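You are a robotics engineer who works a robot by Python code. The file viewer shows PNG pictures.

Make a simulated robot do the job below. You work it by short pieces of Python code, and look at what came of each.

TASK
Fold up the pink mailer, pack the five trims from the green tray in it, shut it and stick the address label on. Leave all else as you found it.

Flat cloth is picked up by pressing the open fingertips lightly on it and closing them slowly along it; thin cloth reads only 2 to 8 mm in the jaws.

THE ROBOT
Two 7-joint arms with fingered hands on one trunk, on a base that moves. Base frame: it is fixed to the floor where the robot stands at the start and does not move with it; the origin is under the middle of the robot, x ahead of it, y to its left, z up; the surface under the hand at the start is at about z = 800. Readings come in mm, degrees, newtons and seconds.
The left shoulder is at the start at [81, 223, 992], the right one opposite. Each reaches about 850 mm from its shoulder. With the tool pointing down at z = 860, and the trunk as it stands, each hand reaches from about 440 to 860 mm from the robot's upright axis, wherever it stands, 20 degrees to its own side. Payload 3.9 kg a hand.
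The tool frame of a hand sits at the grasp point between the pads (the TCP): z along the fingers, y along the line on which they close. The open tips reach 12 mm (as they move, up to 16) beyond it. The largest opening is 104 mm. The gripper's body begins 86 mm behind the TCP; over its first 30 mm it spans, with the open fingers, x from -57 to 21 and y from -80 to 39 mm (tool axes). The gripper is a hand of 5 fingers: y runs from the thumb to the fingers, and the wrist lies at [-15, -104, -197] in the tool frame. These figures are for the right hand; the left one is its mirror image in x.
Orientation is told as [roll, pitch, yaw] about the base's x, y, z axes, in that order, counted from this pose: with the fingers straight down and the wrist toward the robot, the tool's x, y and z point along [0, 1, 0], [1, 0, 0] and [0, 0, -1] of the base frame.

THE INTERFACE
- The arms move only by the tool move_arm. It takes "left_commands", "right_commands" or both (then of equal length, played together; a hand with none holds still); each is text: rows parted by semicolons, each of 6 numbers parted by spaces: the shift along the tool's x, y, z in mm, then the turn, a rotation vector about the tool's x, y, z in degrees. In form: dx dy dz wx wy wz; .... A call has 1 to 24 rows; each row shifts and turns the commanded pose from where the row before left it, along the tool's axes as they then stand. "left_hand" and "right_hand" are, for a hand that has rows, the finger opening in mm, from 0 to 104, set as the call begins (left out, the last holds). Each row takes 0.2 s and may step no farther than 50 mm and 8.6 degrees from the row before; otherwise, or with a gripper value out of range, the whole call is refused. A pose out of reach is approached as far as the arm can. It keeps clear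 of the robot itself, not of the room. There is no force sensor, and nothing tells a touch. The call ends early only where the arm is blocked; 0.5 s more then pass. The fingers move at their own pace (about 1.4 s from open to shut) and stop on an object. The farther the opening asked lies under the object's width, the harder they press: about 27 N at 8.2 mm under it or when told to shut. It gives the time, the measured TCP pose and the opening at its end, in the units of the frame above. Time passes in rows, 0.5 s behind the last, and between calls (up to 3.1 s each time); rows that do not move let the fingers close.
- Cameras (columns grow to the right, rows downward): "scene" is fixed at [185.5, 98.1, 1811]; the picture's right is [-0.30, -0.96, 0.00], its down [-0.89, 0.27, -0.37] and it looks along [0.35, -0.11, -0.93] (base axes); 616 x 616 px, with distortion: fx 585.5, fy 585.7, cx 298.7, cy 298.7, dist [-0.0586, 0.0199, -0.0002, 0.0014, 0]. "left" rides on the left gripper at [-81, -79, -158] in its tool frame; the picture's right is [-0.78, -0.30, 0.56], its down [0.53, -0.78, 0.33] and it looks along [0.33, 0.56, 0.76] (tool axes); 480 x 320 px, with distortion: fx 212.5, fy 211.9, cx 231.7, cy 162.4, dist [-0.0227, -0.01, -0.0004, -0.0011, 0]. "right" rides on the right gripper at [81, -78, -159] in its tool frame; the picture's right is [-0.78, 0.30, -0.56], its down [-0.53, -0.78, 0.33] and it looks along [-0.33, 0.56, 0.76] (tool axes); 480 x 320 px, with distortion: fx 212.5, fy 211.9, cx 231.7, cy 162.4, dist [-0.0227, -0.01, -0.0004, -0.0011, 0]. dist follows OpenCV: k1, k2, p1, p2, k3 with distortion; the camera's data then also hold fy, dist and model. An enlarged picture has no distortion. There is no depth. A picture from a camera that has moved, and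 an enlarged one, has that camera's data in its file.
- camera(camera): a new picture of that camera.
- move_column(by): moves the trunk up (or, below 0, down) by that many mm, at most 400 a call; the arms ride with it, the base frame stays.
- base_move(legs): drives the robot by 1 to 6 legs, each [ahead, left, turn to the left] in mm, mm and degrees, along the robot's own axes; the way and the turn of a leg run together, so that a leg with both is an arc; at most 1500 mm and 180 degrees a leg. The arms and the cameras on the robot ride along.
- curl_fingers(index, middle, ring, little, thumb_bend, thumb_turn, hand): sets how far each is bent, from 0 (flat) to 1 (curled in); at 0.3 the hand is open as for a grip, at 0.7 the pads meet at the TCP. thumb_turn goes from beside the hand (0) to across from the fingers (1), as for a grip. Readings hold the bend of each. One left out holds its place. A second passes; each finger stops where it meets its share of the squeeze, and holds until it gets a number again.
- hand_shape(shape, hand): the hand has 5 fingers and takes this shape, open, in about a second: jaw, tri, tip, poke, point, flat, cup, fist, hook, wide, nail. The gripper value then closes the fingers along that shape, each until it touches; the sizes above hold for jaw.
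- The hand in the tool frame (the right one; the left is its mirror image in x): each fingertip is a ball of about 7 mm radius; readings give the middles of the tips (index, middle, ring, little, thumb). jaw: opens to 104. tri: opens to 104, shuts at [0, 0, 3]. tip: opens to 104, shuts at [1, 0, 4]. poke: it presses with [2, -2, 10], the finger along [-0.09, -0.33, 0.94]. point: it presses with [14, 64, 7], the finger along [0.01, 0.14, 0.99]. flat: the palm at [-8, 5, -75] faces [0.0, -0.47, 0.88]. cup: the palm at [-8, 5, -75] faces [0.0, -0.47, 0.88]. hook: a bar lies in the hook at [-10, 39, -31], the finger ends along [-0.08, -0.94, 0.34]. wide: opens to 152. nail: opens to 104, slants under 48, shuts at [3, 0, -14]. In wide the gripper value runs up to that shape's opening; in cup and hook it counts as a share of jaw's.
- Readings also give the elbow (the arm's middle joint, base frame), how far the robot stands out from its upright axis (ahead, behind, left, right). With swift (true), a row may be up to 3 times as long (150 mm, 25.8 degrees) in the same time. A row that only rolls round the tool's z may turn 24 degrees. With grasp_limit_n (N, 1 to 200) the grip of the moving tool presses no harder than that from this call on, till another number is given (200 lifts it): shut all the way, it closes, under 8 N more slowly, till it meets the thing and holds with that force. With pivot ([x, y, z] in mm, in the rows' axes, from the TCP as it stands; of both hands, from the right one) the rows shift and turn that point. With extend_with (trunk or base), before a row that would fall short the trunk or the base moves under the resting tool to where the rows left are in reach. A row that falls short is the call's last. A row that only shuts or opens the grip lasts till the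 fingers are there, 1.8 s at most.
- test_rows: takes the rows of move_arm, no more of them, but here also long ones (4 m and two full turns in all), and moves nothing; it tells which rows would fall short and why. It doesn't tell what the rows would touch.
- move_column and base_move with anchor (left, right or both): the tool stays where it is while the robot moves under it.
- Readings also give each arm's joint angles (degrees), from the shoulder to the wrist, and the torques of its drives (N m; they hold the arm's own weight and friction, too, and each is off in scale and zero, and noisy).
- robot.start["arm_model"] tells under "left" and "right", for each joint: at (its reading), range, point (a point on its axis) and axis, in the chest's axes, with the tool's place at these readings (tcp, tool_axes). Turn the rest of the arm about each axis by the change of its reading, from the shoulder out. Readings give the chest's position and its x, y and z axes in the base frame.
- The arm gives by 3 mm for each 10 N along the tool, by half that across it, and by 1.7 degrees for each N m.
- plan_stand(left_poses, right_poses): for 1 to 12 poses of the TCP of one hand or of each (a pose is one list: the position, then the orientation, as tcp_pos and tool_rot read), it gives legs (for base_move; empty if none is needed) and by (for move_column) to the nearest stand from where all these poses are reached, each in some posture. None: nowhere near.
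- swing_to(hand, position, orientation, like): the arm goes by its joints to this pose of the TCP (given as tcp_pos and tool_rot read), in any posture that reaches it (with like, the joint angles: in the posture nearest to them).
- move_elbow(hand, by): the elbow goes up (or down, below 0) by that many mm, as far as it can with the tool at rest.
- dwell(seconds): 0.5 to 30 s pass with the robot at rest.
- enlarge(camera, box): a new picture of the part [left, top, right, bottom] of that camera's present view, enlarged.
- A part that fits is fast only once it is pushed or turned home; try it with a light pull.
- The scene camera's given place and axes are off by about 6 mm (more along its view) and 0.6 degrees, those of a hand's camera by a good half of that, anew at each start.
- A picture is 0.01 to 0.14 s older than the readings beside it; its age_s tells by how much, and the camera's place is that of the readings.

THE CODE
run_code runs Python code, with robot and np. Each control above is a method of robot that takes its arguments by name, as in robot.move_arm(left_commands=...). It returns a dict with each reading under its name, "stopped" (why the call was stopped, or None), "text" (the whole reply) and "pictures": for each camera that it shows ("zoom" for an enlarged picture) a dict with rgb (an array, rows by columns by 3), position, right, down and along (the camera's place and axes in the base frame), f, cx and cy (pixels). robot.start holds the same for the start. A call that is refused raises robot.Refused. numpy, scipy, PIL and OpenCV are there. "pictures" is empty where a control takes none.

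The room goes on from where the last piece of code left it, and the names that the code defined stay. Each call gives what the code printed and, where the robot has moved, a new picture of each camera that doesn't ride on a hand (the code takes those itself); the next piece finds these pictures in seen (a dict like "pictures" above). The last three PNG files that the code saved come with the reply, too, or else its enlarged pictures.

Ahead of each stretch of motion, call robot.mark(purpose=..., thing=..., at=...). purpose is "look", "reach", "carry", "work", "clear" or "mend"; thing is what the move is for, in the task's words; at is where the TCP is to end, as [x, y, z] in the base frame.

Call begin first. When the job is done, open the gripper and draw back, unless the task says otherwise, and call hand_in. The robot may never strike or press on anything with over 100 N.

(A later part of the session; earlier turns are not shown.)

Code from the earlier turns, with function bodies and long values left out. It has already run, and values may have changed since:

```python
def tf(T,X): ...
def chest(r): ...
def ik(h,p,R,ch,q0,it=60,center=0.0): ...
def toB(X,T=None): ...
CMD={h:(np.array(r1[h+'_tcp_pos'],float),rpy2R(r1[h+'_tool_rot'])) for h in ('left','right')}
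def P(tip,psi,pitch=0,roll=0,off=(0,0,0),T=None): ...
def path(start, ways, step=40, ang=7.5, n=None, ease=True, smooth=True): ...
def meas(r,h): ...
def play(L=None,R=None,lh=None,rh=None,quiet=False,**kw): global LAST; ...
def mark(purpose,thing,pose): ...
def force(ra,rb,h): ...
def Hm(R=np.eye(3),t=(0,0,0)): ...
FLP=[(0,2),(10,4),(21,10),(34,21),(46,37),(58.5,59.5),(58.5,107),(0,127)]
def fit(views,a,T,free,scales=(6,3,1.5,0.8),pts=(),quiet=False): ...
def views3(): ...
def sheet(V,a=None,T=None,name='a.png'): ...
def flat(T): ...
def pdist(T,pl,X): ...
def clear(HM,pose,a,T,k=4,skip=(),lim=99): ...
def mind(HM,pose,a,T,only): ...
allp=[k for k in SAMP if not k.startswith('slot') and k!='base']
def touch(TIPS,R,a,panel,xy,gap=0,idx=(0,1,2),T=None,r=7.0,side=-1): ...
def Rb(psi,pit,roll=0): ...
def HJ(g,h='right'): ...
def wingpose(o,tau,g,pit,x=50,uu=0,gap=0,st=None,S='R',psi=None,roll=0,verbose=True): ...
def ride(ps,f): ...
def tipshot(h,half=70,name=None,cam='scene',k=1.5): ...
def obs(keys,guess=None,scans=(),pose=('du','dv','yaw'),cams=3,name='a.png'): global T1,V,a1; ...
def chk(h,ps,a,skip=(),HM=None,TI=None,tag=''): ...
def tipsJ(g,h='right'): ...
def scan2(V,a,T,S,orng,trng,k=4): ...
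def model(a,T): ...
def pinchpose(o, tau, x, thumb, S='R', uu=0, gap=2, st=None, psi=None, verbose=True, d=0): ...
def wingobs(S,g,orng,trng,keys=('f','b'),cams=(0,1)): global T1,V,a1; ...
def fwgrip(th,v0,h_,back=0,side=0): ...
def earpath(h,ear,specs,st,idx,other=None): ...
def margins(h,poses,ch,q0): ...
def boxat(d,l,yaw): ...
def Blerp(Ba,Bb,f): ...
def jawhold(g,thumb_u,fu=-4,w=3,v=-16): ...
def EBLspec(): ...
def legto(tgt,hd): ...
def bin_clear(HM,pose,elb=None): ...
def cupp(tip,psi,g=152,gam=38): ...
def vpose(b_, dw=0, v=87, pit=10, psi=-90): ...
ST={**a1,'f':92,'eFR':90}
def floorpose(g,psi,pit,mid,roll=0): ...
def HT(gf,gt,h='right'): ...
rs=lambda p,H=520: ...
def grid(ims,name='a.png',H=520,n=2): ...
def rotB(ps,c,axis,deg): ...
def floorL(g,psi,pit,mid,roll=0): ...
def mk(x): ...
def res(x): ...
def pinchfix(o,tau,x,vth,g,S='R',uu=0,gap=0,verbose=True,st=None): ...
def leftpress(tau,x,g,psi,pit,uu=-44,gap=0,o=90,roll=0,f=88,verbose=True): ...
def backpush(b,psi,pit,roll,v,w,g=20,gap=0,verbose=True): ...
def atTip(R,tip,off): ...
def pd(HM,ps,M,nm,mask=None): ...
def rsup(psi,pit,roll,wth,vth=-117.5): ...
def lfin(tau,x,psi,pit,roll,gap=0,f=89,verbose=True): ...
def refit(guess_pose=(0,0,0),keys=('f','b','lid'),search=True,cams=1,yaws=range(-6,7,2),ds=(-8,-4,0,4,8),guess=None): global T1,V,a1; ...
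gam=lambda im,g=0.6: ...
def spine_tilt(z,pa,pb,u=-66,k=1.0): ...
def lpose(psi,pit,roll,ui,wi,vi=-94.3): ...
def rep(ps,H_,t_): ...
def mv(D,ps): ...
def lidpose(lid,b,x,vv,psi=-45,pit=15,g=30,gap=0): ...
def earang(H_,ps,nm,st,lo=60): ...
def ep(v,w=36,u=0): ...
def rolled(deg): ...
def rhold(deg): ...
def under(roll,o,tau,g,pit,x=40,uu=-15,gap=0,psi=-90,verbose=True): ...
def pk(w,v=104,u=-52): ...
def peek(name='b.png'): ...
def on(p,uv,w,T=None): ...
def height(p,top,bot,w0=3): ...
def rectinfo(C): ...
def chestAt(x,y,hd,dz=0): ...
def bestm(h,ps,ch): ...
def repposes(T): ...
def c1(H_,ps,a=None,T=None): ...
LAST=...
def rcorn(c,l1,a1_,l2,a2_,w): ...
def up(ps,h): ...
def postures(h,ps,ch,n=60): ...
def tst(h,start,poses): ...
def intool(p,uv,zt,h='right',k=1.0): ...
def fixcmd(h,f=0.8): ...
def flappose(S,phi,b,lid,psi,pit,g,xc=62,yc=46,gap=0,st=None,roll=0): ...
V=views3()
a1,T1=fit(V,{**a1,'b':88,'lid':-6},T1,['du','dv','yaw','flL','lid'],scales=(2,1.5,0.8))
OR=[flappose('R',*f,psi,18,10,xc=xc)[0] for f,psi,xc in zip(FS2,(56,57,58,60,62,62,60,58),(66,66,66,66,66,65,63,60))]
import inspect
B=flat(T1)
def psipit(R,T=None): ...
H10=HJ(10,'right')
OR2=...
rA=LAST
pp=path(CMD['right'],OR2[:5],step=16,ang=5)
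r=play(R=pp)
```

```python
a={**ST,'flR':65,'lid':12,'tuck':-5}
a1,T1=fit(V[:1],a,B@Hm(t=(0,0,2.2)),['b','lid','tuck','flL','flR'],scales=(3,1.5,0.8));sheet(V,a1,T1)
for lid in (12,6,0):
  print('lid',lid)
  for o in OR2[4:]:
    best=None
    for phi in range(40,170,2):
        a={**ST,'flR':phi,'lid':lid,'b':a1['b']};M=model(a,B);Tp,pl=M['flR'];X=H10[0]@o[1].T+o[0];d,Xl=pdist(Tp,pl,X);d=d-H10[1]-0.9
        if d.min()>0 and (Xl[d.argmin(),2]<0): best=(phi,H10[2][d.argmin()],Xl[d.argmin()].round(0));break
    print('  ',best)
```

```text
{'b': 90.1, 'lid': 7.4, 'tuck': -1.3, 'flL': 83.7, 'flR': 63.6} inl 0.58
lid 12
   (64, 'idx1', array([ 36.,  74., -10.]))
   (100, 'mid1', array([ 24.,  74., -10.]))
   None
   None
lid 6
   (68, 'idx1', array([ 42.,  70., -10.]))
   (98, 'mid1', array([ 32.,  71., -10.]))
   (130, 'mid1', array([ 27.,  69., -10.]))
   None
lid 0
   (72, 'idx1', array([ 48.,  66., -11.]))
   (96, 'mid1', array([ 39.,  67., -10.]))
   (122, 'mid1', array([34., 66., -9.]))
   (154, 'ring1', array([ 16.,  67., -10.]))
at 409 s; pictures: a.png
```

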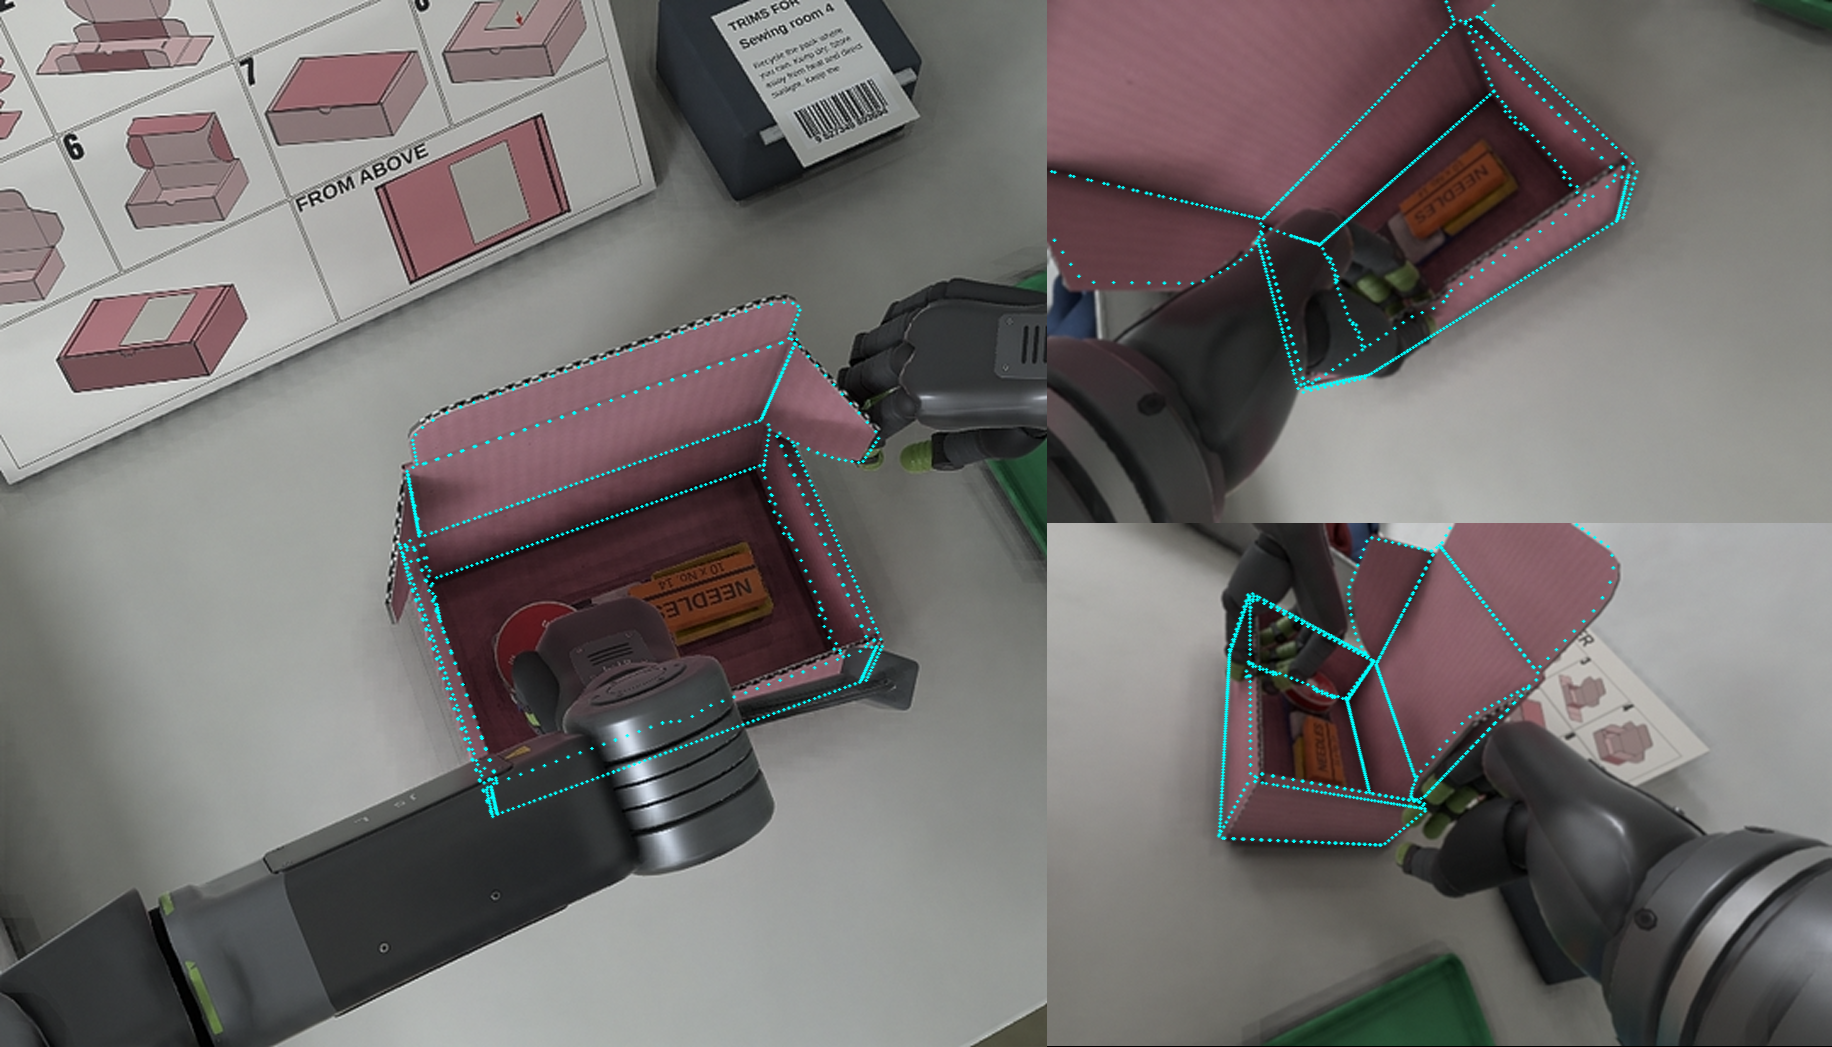

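```python
e6=P((3,-111,98),59,18)
pp=path(CMD['right'],[P((-1,-130,99),61,18),e6],step=14,ang=5)
r=play(R=pp)
print(force(rA,r,'right'),force(rA,r,'left'))
V=views3()
a={**ST,'flR':115,'lid':2,'b':90}
a1,T1=fit(V[:1],a,B@Hm(t=(0,0,2.2)),['b','lid','flL','flR'],scales=(5,3,1.5,0.8));sheet(V,a1,T1)
```

```text
t 410.1 stopped None
  right tcpB [   0.8 -111.6   99.8] err [-2.2 -0.6  1.8] [ 0.1 -0.4 -0.2] gap 10.0 idx [  1.5 -97.5  99.4] mid [  16.2 -107.6   99.4] thb [  -5.4 -120.3   93. ] 
    q [67.2, 29.6, -78.5, 86.9, 89.4, -35.0, -25.4] tq [17.66, -0.88, 6.96, 3.1, 0.48, 1.12, -0.06]
[-2.9 -3.4  3.3] [-0.8  0.1  0.6]
{'b': 89.8, 'lid': 1.7, 'flL': 83.1, 'flR': 117.8} inl 0.58
at 410 s; pictures: scene, a.png
```

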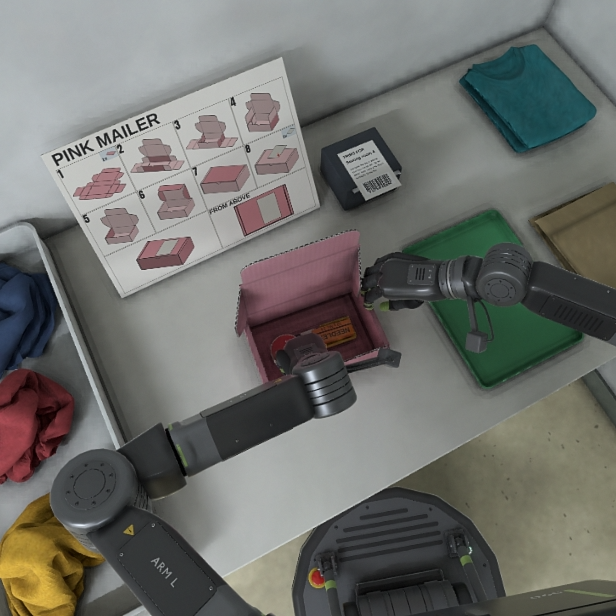

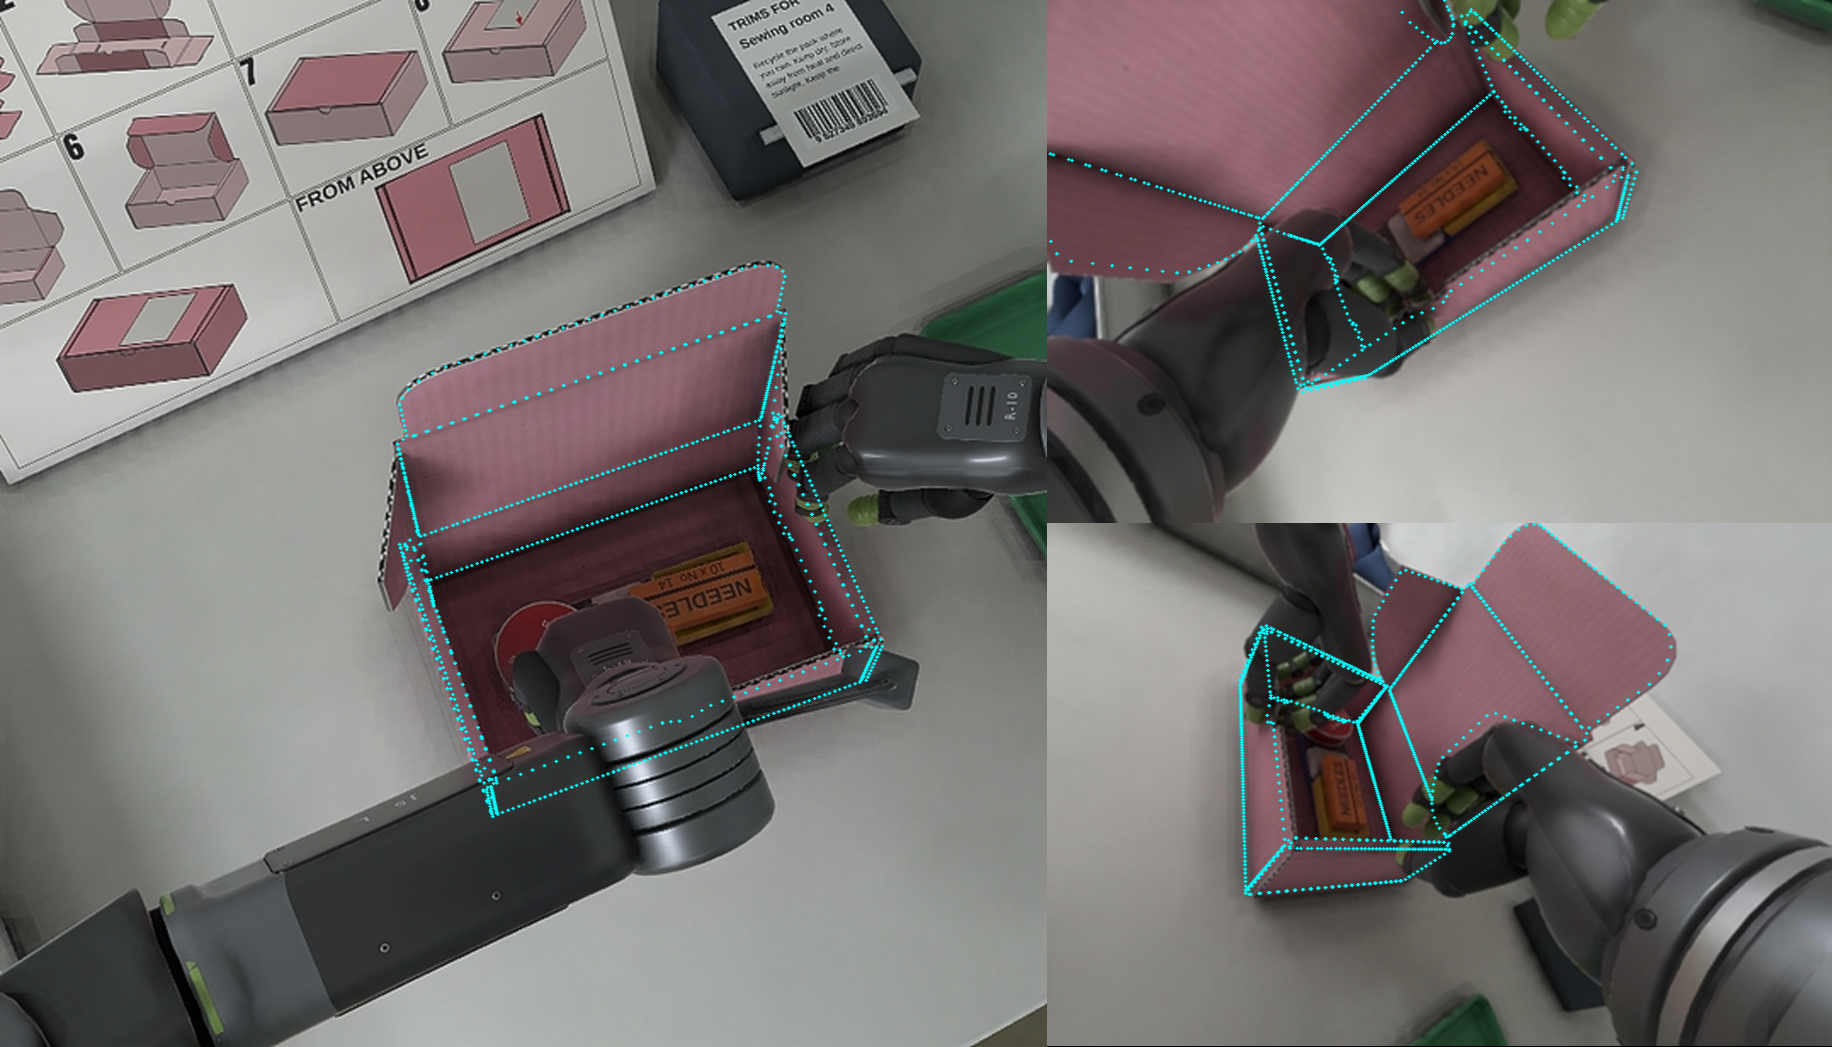

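```python
def flapang(o,lid,b=90,S='R',H_=None):
    H_=H10 if H_ is None else H_
    for phi in range(40,170,1):
        a={**ST,'fl'+S:phi,'lid':lid,'b':b};M=model(a,B);Tp,pl=M['fl'+S];X=H_[0]@o[1].T+o[0];d,Xl=pdist(Tp,pl,X);d=d-H_[1]-0.9
        if d.min()>0 and (Xl[d.argmin(),2]<0): return (phi,H_[2][d.argmin()],Xl[d.argmin()].round(0))
print(flapang(CMD['right'],1.7),flapang(meas(LAST,'right'),1.7))
e7=P((8,-99,96),57,18)
print([flapang(e7,l) for l in (1,-1,-3,-5)])
r=play(R=path(CMD['right'],[e7],n=2))
print(force(rA,r,'right'),force(rA,r,'left'))
V=views3()
a={**ST,'flR':132,'lid':-2,'b':90}
a1,T1=fit(V[:1],a,B@Hm(t=(0,0,2.2)),['b','lid','flL','flR'],scales=(5,3,1.5,0.8));sheet(V,a1,T1)
```

```text
(121, 'mid1', array([ 38.,  67., -10.])) (118, 'mid1', array([40., 69., -9.]))
[(139, 'mid1', array([ 38.,  65., -10.])), (136, 'mid1', array([40., 64., -9.])), (134, 'mid1', array([ 42.,  62., -10.])), (132, 'mid1', array([ 44.,  61., -10.]))]
t 411.0 stopped None
  right tcpB [  8.4 -99.8  93.7] err [ 0.4 -0.8 -2.3] [-0.  -0.4 -0. ] gap 10.0 idx [  9.5 -85.6  93.2] mid [ 24.9 -94.1  93.7] thb [   1.9 -108.2   86.9] 
    q [67.5, 27.7, -79.6, 86.2, 84.8, -33.7, -19.9] tq [18.19, -0.4, 7.02, 3.33, 0.15, 1.11, 0.06]
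[-3.2 -2.6  2.9] [ 0.4 -0.8 -0.9]
{'b': 89.5, 'lid': -1.1, 'flL': 83.3, 'flR': 127.4} inl 0.55
at 411 s; pictures: scene, a.png
```

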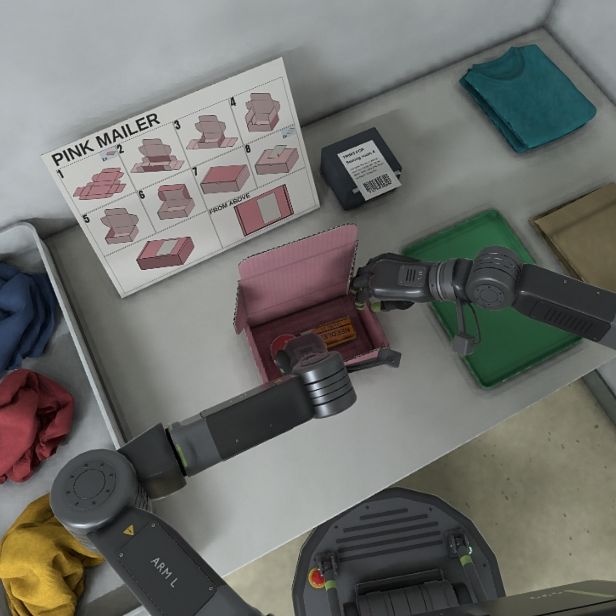

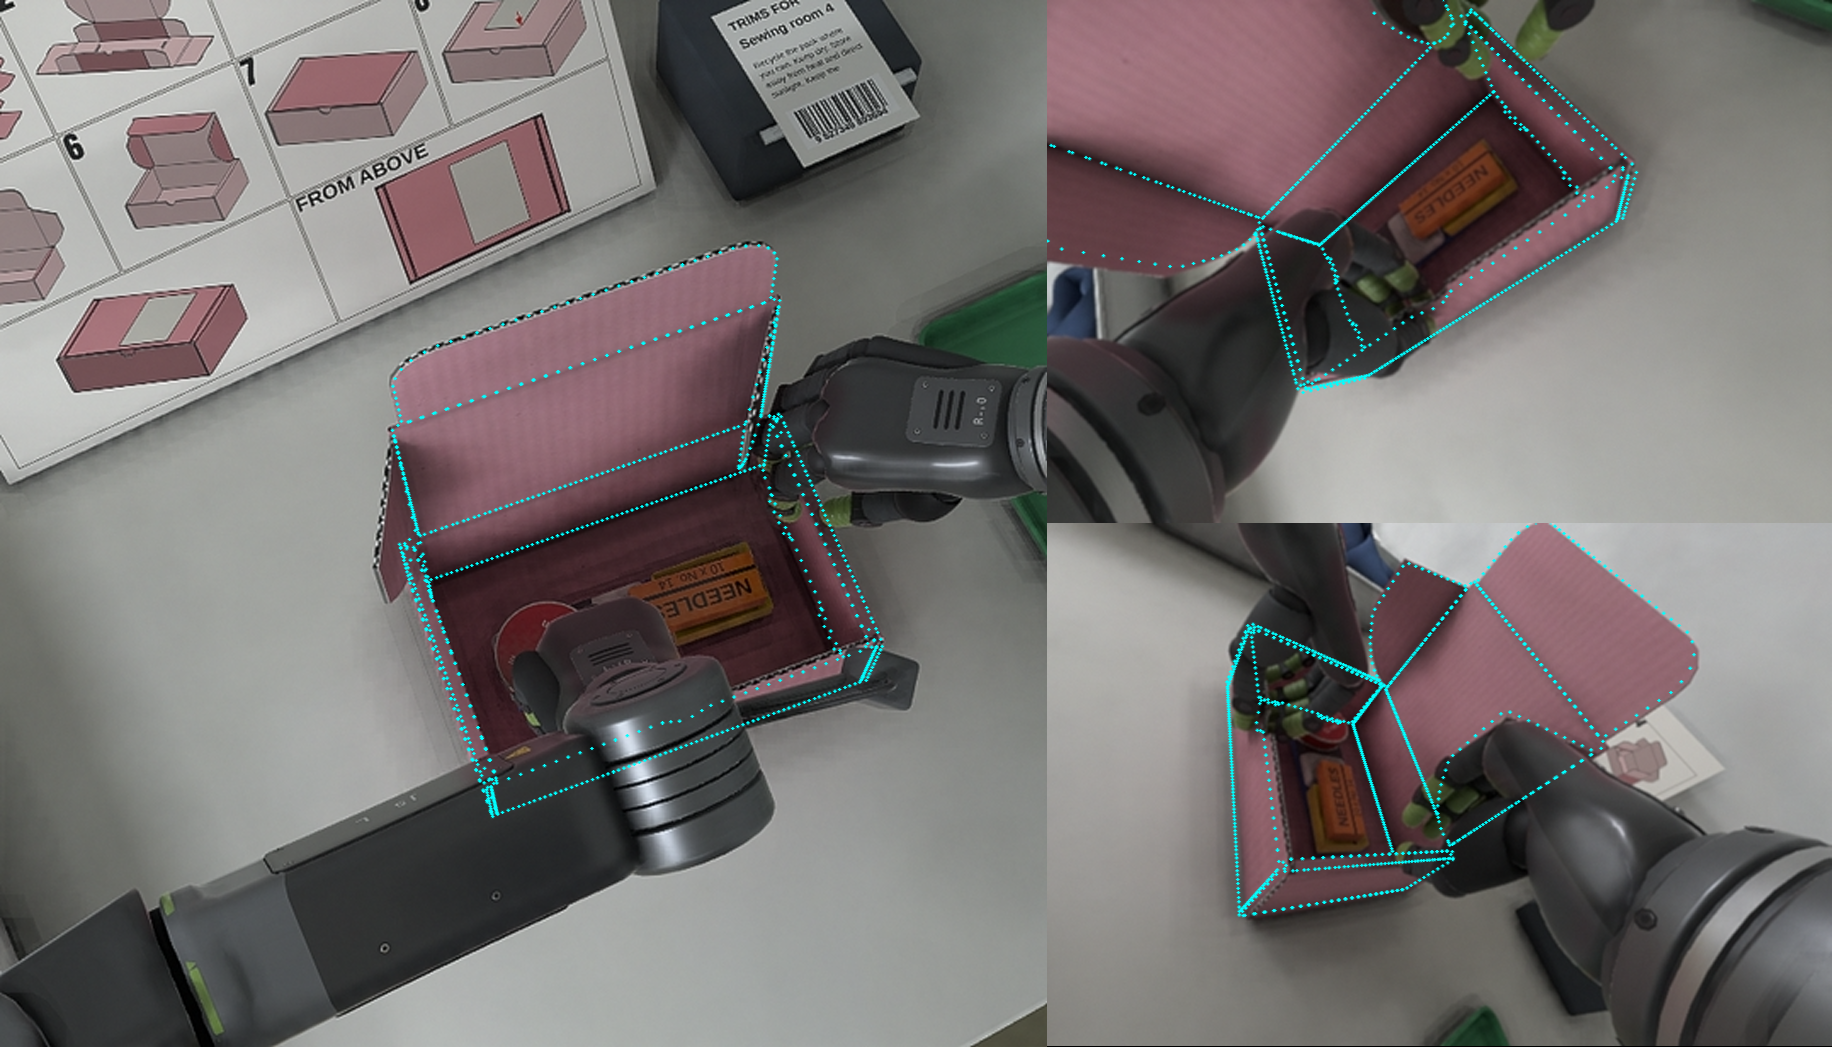

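```python
e8=P((12,-93,96),56,18)
print([flapang(e8,l) for l in (-1,-3,-5)],flapang(e7,-1))
r=play(R=path(CMD['right'],[e8],n=1))
print(force(rA,r,'right'),force(rA,r,'left'))
V=views3()
a={**ST,'flR':134,'lid':-3,'b':90}
a1,T1=fit(V[:1],a,B@Hm(t=(0,0,2.2)),['b','lid','flL','flR'],scales=(5,3,1.5,0.8));sheet(V,a1,T1)
```

```text
[(150, 'ring1', array([22., 68., -9.])), (146, 'ring1', array([ 24.,  67., -10.])), (141, 'mid1', array([43., 61., -9.]))] (136, 'mid1', array([40., 64., -9.]))
t 411.6 stopped None
  right tcpB [ 10.7 -95.9  96.3] err [-1.3 -2.9  0.3] [-0.1 -0.4 -0.2] gap 10.0 idx [ 12.1 -81.8  95.8] mid [ 27.7 -90.8  95.8] thb [   4.1 -104.2   89.6] 
    q [67.8, 27.0, -80.0, 86.1, 82.5, -33.3, -16.9] tq [18.83, -1.59, 7.16, 3.33, 0.2, 1.31, 0.04]
[-4.3 -4.2  3. ] [-0.2 -2.9 -1.3]
{'b': 89.4, 'lid': -2.4, 'flL': 83.3, 'flR': 132.2} inl 0.57
at 412 s; pictures: scene, a.png
```

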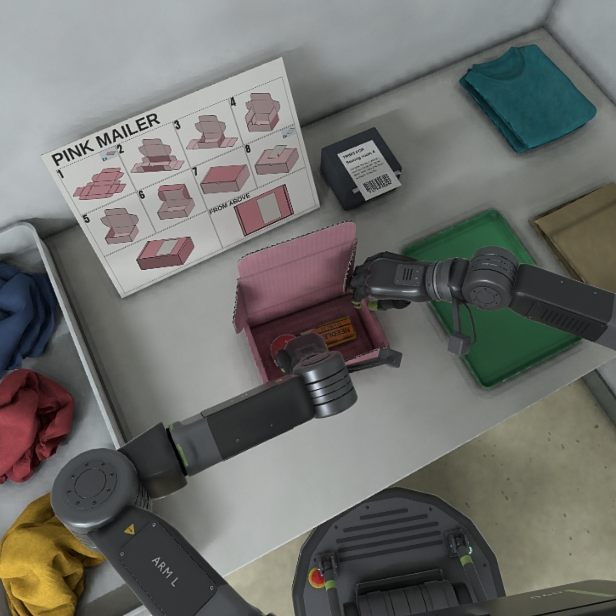

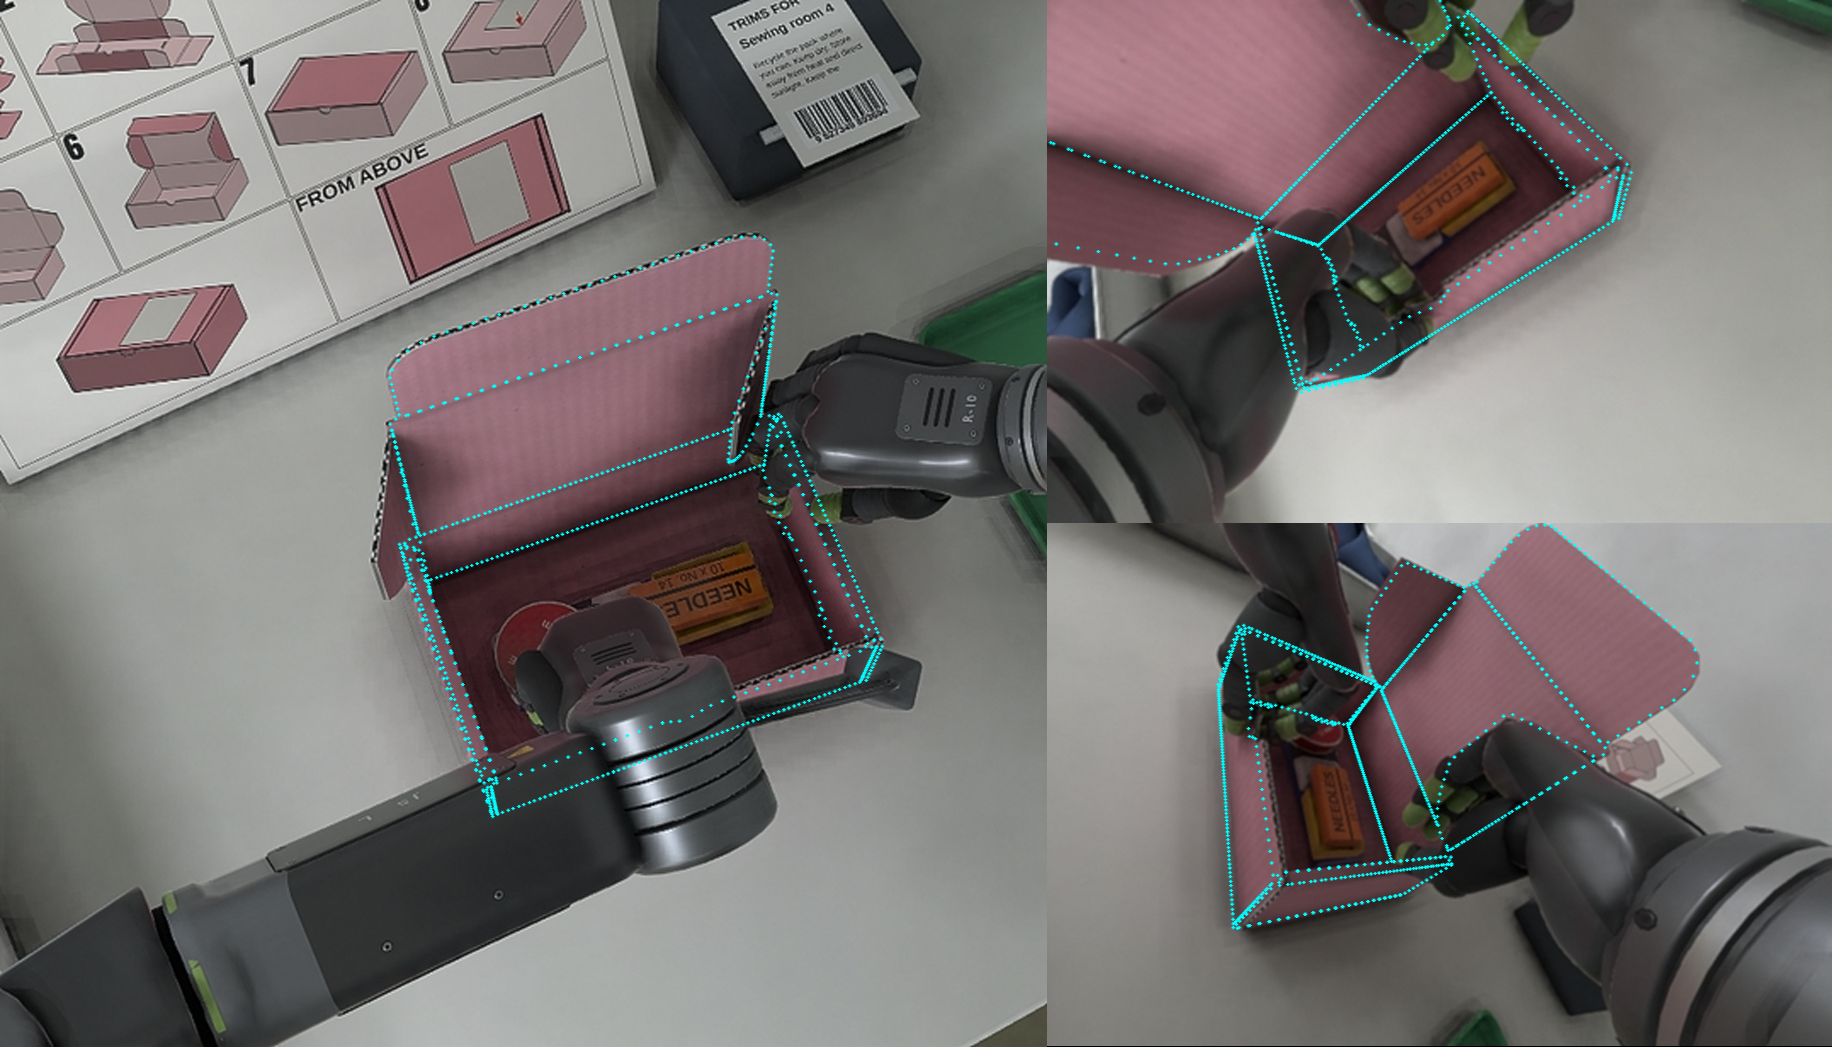

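```python
for g in (2,45):
    H_=HJ(g,'right');print(g,[(n,c.round(0).tolist(),round(float(r_),1)) for c,r_,n in zip(*H_) if n[:2] in('id','th')])
print(set(H_[2]))
```

```text
2 [('idx1', [9.0, 29.0, -62.0], 10.0), ('idx1', [9.0, 30.0, -55.0], 9.7), ('idx1', [8.0, 31.0, -49.0], 9.4), ('idx1', [8.0, 32.0, -42.0], 9.1), ('idx1', [8.0, 33.0, -36.0], 8.8), ('idx1', [8.0, 33.0, -29.0], 8.5), ('idx2', [8.0, 33.0, -29.0], 8.5), ('idx2', [7.0, 31.0, -24.0], 8.2), ('idx2', [7.0, 28.0, -18.0], 8.0), ('idx2', [7.0, 25.0, -12.0], 7.8), ('idx2', [7.0, 22.0, -7.0], 7.5), ('idx3', [7.0, 22.0, -7.0], 7.5), ('idx3', [6.0, 18.0, -3.0], 7.2), ('idx3', [6.0, 13.0, 0.0], 6.8), ('idx3', [6.0, 8.0, 4.0], 6.5), ('thenar', [5.0, -30.0, -80.0], 16.0), ('thenar', [5.0, -29.0, -73.0], 15.5), ('thenar', [4.0, -28.0, -65.0], 15.0), ('thenar', [4.0, -27.0, -58.0], 14.5), ('thenar', [3.0, -26.0, -50.0], 14.0), ('th2', [3.0, -26.0, -50.0], 11.0), ('th2', [3.0, -25.0, -43.0], 10.8), ('th2', [2.0, -24.0, -35.0], 10.5), ('th2', [2.0, -23.0, -28.0], 10.2), ('th2', [1.0, -22.0, -21.0], 10.0), ('th3', [1.0, -22.0, -21.0], 10.0), ('th3', [1.0, -19.0, -15.0], 9.2), ('th3', [1.0, -15.0, -9.0], 8.5), ('th3', [0.0, -12.0, -3.0], 7.8), ('th3', [0.0, -9.0, 3.0], 7.0)]
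45 [('idx1', [9.0, 29.0, -62.0], 10.0), ('idx1', [9.0, 32.0, -56.0], 9.7), ('idx1', [8.0, 36.0, -51.0], 9.4), ('idx1', [8.0, 39.0, -45.0], 9.1), ('idx1', [8.0, 43.0, -40.0], 8.8), ('idx1', [8.0, 46.0, -34.0], 8.5), ('idx2', [8.0, 46.0, -34.0], 8.5), ('idx2', [7.0, 45.0, -28.0], 8.2), ('idx2', [7.0, 44.0, -22.0], 8.0), ('idx2', [7.0, 43.0, -16.0], 7.8), ('idx2', [7.0, 42.0, -9.0], 7.5), ('idx3', [7.0, 42.0, -9.0], 7.5), ('idx3', [6.0, 38.0, -5.0], 7.2), ('idx3', [6.0, 34.0, -1.0], 6.8), ('idx3', [6.0, 30.0, 4.0], 6.5), ('thenar', [5.0, -30.0, -80.0], 16.0), ('thenar', [5.0, -32.0, -73.0], 15.5), ('thenar', [4.0, -33.0, -65.0], 15.0), ('thenar', [4.0, -35.0, -58.0], 14.5), ('thenar', [3.0, -36.0, -51.0], 14.0), ('th2', [3.0, -36.0, -51.0], 11.0), ('th2', [3.0, -38.0, -45.0], 10.8), ('th2', [3.0, -39.0, -39.0], 10.6), ('th2', [2.0, -40.0, -33.0], 10.4), ('th2', [2.0, -41.0, -27.0], 10.2), ('th2', [1.0, -43.0, -21.0], 10.0), ('th3', [1.0, -43.0, -21.0], 10.0), ('th3', [1.0, -40.0, -15.0], 9.2), ('th3', [1.0, -37.0, -9.0], 8.5), ('th3', [0.0, -34.0, -3.0], 7.8), ('th3', [0.0, -30.0, 3.0], 7.0)]
{'flange', 'ring1', 'lit1', 'thenar', 'th2', 'camarm', 'cam', 'idx2', 'mid2', 'palm', 'idx1', 'lit3', 'wrist', 'mid1', 'ring2', 'th3', 'idx3', 'lit2', 'ring3', 'mid3'}
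at 412 s; pictures: none, as the robot has not moved
```

```python
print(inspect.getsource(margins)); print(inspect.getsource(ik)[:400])
ST.update(flR=90,flL=83.5,b=89.5,lid=-2)
ch=chest(LAST);qL=np.array(LAST['left_joint angles'],float);qR=np.array(LAST['right_joint angles'],float);print(qL,qR,ch[0])
HL=HJ(10,'left')
def stoppose(psi,pit,roll,v=55,w=54,H_=HL,gap=0.5):
    R=Rb(psi,pit,roll);i=int(np.where(np.array(H_[2])=='idx3')[0][-1])
    u=130
    for it in range(60):
        ps=(tf(B,[u,v,w])-R@H_[0][i],R);d=mind(H_,ps,ST,B,['b'])
        if d[0]<gap+0.2: break
        u-=max(0.3,min(d[0]-gap,10))
    X=toB(H_[0]@R.T+ps[0],B);k=int(np.argmin(X[:,0]-H_[1]+1000*(X[:,2]>70)))
    return ps,d,X[k].round(0),mind(H_,ps,ST,B,['lid','tuck','flL'])
for psi in (-70,-85,-100):
  for pit in (20,40):
    for roll in (-25,-12,0,12):
        ps,d,X,dl=stoppose(psi,pit,roll)
        if dl[0]>-3:
            q,e,m,pts=ik('left',*ps,ch,qL,it=80)
            print(psi,pit,roll,d,X,dl,round(e,1),round(m),q.round(),toB(pts[3][None],B)[0].round(),bin_clear(HL,ps,pts[3]))
```

```text
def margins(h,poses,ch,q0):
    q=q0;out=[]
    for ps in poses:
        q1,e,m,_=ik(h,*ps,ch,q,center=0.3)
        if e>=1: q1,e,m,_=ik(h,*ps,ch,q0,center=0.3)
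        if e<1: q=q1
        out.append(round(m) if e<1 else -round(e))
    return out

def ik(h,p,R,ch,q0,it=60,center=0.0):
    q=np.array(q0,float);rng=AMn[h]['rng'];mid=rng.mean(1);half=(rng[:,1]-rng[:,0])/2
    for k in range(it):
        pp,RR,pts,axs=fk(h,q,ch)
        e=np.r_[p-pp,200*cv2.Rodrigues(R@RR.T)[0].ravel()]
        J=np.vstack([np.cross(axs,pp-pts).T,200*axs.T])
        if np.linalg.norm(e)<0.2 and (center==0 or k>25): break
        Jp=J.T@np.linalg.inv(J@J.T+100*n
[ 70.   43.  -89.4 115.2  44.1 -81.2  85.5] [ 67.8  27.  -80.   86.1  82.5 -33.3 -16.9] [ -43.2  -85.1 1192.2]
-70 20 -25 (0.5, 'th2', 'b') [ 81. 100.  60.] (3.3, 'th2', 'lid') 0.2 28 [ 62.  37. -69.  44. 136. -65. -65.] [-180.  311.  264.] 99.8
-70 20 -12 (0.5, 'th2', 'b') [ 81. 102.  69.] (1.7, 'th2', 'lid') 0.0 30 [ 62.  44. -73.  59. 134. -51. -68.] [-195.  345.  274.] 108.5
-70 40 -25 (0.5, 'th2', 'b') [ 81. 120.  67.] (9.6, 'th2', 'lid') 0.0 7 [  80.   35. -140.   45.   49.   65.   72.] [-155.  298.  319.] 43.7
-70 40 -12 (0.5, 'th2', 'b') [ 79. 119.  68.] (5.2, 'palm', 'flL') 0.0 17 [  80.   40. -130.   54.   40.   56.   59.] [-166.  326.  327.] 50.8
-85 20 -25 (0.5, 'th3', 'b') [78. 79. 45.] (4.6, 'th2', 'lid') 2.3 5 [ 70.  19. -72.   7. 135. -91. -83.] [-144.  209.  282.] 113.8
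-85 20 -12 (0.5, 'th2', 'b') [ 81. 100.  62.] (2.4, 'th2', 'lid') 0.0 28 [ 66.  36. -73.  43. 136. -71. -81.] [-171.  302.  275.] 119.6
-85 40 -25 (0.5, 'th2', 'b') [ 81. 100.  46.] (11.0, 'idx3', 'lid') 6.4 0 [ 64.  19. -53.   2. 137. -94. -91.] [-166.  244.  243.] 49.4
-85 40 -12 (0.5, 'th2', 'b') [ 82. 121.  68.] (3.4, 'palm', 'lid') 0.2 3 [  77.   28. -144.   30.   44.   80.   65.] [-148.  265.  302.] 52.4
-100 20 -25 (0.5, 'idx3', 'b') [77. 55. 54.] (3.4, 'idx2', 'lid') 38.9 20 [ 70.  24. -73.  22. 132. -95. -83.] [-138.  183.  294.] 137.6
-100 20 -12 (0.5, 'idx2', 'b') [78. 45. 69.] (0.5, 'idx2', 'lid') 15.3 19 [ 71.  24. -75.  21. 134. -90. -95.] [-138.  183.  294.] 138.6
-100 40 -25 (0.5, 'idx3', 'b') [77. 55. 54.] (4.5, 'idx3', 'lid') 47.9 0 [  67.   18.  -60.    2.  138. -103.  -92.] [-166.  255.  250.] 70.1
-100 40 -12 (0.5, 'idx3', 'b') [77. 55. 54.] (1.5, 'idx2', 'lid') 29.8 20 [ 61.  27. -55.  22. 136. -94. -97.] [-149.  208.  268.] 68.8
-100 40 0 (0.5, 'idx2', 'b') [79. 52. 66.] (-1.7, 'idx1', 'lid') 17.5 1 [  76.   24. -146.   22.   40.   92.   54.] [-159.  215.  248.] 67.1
at 412 s; pictures: none, as the robot has not moved
```

```python
res=[]
others=[k for k in allp if k!='b']
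for g in (30,60,90):
  H_=HJ(g,'left');i=int(np.where(np.array(H_[2])=='idx3')[0][-1])
  for psi in (-40,-55,-70,-85):
    for pit in (15,30,45):
      for roll in (-24,-12,0,12):
        for v in (70,88):
          R=Rb(psi,pit,roll);ps=(tf(B,[77.5,v,54])-R@H_[0][i],R)
          db=mind(H_,ps,ST,B,['b'])
          if db[0]<-0.5: continue
          do=mind(H_,ps,ST,B,['lid','flL','oL','sL'])
          if do[0]<2: continue
          X=toB(H_[0]@R.T+ps[0],B);fl=(X[:,2]-H_[1]).min()
          if fl<8: continue
          q,e,m,pts=ik('left',*ps,ch,qL,it=80,center=0.3)
          if e<1: res.append((round(m),g,psi,pit,roll,v,db,do,round(fl),bin_clear(H_,ps,pts[3]),q.round().astype(int).tolist()))
res.sort(key=lambda x:-x[0])
for r_ in res[:30]: print(r_)
```

```text
(56, 60, -40, 30, -24, 88, (0.6, 'idx3', 'b'), (2.4, 'idx2', 'lid'), 11, 39.5, [54, 63, -86, 88, 22, 12, 72])
(42, 60, -40, 15, -24, 88, (0.6, 'idx3', 'b'), (5.4, 'idx1', 'lid'), 28, 81.4, [56, 61, -76, 85, 122, -25, -28])
(38, 30, -85, 15, -12, 88, (0.6, 'idx3', 'b'), (2.8, 'idx2', 'lid'), 35, 110.1, [65, 38, -68, 41, 126, -76, -80])
(38, 60, -85, 15, -12, 70, (0.6, 'idx3', 'b'), (2.6, 'idx1', 'lid'), 28, 109.4, [64, 38, -68, 42, 126, -75, -79])
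(37, 30, -55, 15, -24, 88, (0.6, 'idx3', 'b'), (7.8, 'idx3', 'lid'), 35, 84.5, [55, 52, -66, 67, 127, -48, -47])
(37, 30, -70, 15, -12, 88, (0.6, 'idx3', 'b'), (2.1, 'idx1', 'flL'), 35, 102.4, [60, 49, -69, 62, 127, -56, -64])
(37, 60, -85, 15, -12, 88, (0.6, 'idx3', 'b'), (2.8, 'idx2', 'lid'), 28, 97.8, [64, 39, -67, 41, 127, -77, -81])
(37, 90, -85, 15, -12, 88, (0.6, 'idx3', 'b'), (2.5, 'idx2', 'lid'), 20, 86.1, [64, 39, -67, 39, 127, -78, -83])
(36, 30, -70, 15, -24, 88, (0.6, 'idx3', 'b'), (6.8, 'idx3', 'lid'), 35, 88.4, [60, 41, -64, 47, 128, -70, -62])
(36, 60, -70, 15, -24, 70, (0.6, 'idx3', 'b'), (6.1, 'idx3', 'lid'), 28, 88.0, [59, 42, -64, 50, 128, -68, -61])
(35, 60, -55, 15, -24, 88, (0.6, 'idx3', 'b'), (6.6, 'idx3', 'lid'), 28, 75.8, [54, 54, -66, 69, 129, -48, -48])
(35, 60, -70, 15, -24, 88, (0.6, 'idx3', 'b'), (6.1, 'idx3', 'lid'), 28, 77.1, [59, 43, -64, 49, 129, -70, -63])
(35, 90, -70, 15, -24, 70, (0.6, 'idx3', 'b'), (4.8, 'idx1', 'flL'), 21, 76.7, [58, 44, -64, 51, 129, -68, -62])
(34, 60, -70, 30, -24, 70, (0.6, 'idx3', 'b'), (3.8, 'idx1', 'lid'), 11, 33.5, [45, 42, -45, 53, 130, -65, -69])
(34, 90, -55, 15, -24, 88, (0.6, 'idx3', 'b'), (4.4, 'idx3', 'lid'), 21, 66.2, [52, 56, -66, 71, 130, -47, -49])
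(34, 90, -70, 15, -24, 88, (0.6, 'idx3', 'b'), (4.8, 'idx3', 'lid'), 21, 66.4, [58, 45, -64, 50, 130, -70, -64])
(32, 30, -70, 30, -24, 88, (0.6, 'idx3', 'b'), (5.9, 'idx3', 'lid'), 25, 34.2, [47, 42, -46, 50, 132, -66, -69])
(32, 30, -85, 30, -12, 88, (0.6, 'idx3', 'b'), (2.8, 'idx2', 'lid'), 25, 49.4, [57, 35, -53, 34, 131, -81, -89])
(32, 60, -70, 30, -24, 88, (0.6, 'idx3', 'b'), (5.1, 'idx3', 'lid'), 11, 21.0, [45, 43, -45, 51, 132, -67, -70])
(30, 60, -85, 30, -12, 88, (0.6, 'idx3', 'b'), (2.6, 'idx3', 'lid'), 10, 35.1, [57, 35, -52, 32, 131, -82, -91])
(25, 60, -55, 30, -24, 88, (0.6, 'idx3', 'b'), (4.9, 'idx3', 'lid'), 11, 25.4, [80, 55, -122, 72, 29, 37, 74])
(24, 30, -55, 30, -24, 88, (0.6, 'idx3', 'b'), (2.5, 'th3', 'oL'), 25, 37.3, [81, 53, -123, 71, 30, 37, 75])
(14, 30, -85, 45, -12, 88, (0.6, 'idx3', 'b'), (2.5, 'idx3', 'lid'), 15, 0.1, [65, 30, -116, 16, 25, 89, 70])
at 412 s; pictures: none, as the robot has not moved
```

```python
def tk(l,ph,a,off=0,v=0,H0=(69.6,69.3)):
    l_=np.radians(l);t=np.radians(l+ph)
    return np.array([H0[0]-133.6*np.sin(l_)-a*np.sin(t)+off*np.cos(t),v,H0[1]+133.6*np.cos(l_)+a*np.cos(t)+off*np.sin(t)])
VP=35
def pinchp(l,ph,pit,a=45,psi=0): return P(tk(l,ph,a,0,VP),psi,pit,0,off=(0,0,3.5))
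H2=HJ(2,'right')
seq=[(-2.5,0,5),(5,10,18),(9,30,34),(11,55,52),(12,75,64),(12,90,70)]
PP=[pinchp(*s) for s in seq]
print(margins('right',PP,ch,qR))
for s,ps in zip(seq,PP):
    a={**ST,'lid':s[0]+0.5,'tuck':s[1]};q,e,m,pts=ik('right',*ps,ch,qR,center=0.3)
    print(s,toB(ps[0][None],B)[0].round(),q.round(),toB(pts[3][None],B)[0].round(),clear(H2,ps,a,B,4))
HL50=HJ(50,'left');i=int(np.where(np.array(HL50[2])=='idx3')[0][-1])
R=Rb(-68,15,-22);STOP=(tf(B,[77.5,74,54])-R@HL50[0][i],R)
print(toB(STOP[0][None],B),clear(HL50,STOP,ST,B,5),margins('left',[STOP],ch,qL))
```

```text
[10, 17, 19, 19, 20, 21]
(-2.5, 0, 5) [ 77.  35. 251.] [ 90. -13. -77.  58.  46. -79.  60.] [-211. -228.  387.] [(0.6, 'idx3', 'tuck', 'out', (45, 41)), (0.6, 'mid3', 'tuck', 'out', (45, 23)), (1.1, 'ring3', 'tuck', 'out', (49, 7)), (1.1, 'th3', 'tuck', 'in', (44, 35))]
(5, 10, 18) [ 45.  35. 249.] [ 80.  -8. -74.  80.  23. -86.  68.] [-215. -256.  330.] [(0.6, 'idx3', 'tuck', 'out', (44, 40)), (0.6, 'mid3', 'tuck', 'out', (44, 23)), (1.1, 'th3', 'tuck', 'in', (45, 34)), (1.4, 'ring3', 'tuck', 'out', (48, 7))]
(9, 30, 34) [ 18.  35. 239.] [ 61.  -8. -70.  94.  -9. -88.  64.] [-249. -253.  233.] [(0.5, 'idx3', 'tuck', 'out', (43, 40)), (0.5, 'mid3', 'tuck', 'out', (43, 24)), (1.0, 'th3', 'tuck', 'in', (46, 35)), (1.9, 'ring3', 'tuck', 'out', (47, 7))]
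(11, 55, 52) [  0.  35. 221.] [ 38.  -9. -66.  98. -45. -72.  61.] [-331. -233.  137.] [(0.2, 'mid3', 'tuck', 'out', (42, 24)), (0.3, 'idx3', 'tuck', 'out', (42, 41)), (0.7, 'th3', 'tuck', 'in', (47, 35)), (2.2, 'ring3', 'tuck', 'out', (46, 7))]
(12, 75, 64) [ -6.  35. 204.] [ 22. -11. -59.  94. -73. -52.  69.] [-405. -205.   95.] [(-0.2, 'idx3', 'tuck', 'out', (41, 41)), (-0.2, 'mid3', 'tuck', 'out', (41, 23)), (0.1, 'th3', 'tuck', 'in', (62, 35)), (2.3, 'ring3', 'tuck', 'out', (44, 7))]
(12, 90, 70) [ -5.  35. 192.] [ 15. -14. -53.  89. -93. -42.  82.] [-437. -185.   87.] [(-2.6, 'th3', 'tuck', 'in', (63, 35)), (-0.9, 'idx3', 'tuck', 'out', (40, 40)), (-0.9, 'mid3', 'tuck', 'out', (40, 23)), (2.1, 'ring3', 'tuck', 'out', (43, 7))]
[[ 69.  104.9  47.2]] [(0.6, 'idx3', 'b', 'out', (53, 73)), (6.1, 'idx3', 'lid', 'out', (-4, 70)), (7.0, 'idx1', 'flL', 'out', (-17, -44)), (7.0, 'idx1', 'lid', 'out', (44, 100)), (7.5, 'idx2', 'b', 'out', (68, 68))] [36]
at 412 s; pictures: none, as the robot has not moved
```

```python
w1=P((2,-128,99),58,18);w2=P((0,-152,125),52,15)
pp=path(CMD['right'],[w1,w2],step=22)
mark('clear','right lid flap of the mailer',w2)
r=play(R=pp)
ST.update(flR=90)
refit(keys=('lid','flL','flR'),search=False)
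```

```text
t 413.7 stopped None
  right tcpB [  -0.7 -151.5  124. ] err [-0.7  0.5 -1. ] [ 0.2 -0.4 -0.2] gap 9.6 idx [   1.6 -137.6  122.9] mid [  16.6 -147.7  122.8] thb [  -8.1 -159.6  117.8] 
    q [71.9, 35.3, -80.1, 92.8, 82.4, -37.2, -10.9] tq [17.4, -0.05, 7.82, 2.04, 0.24, 1.0, -0.03]
{'du': 1.1, 'dv': -0.2, 'yaw': 0.4, 'lid': -1.7, 'flL': 83.2, 'flR': 98.3} inl 0.62
pose in B [ 1.1 -0.2  2.2] [0.  0.  0.4]
at 414 s; pictures: scene, a.png
```

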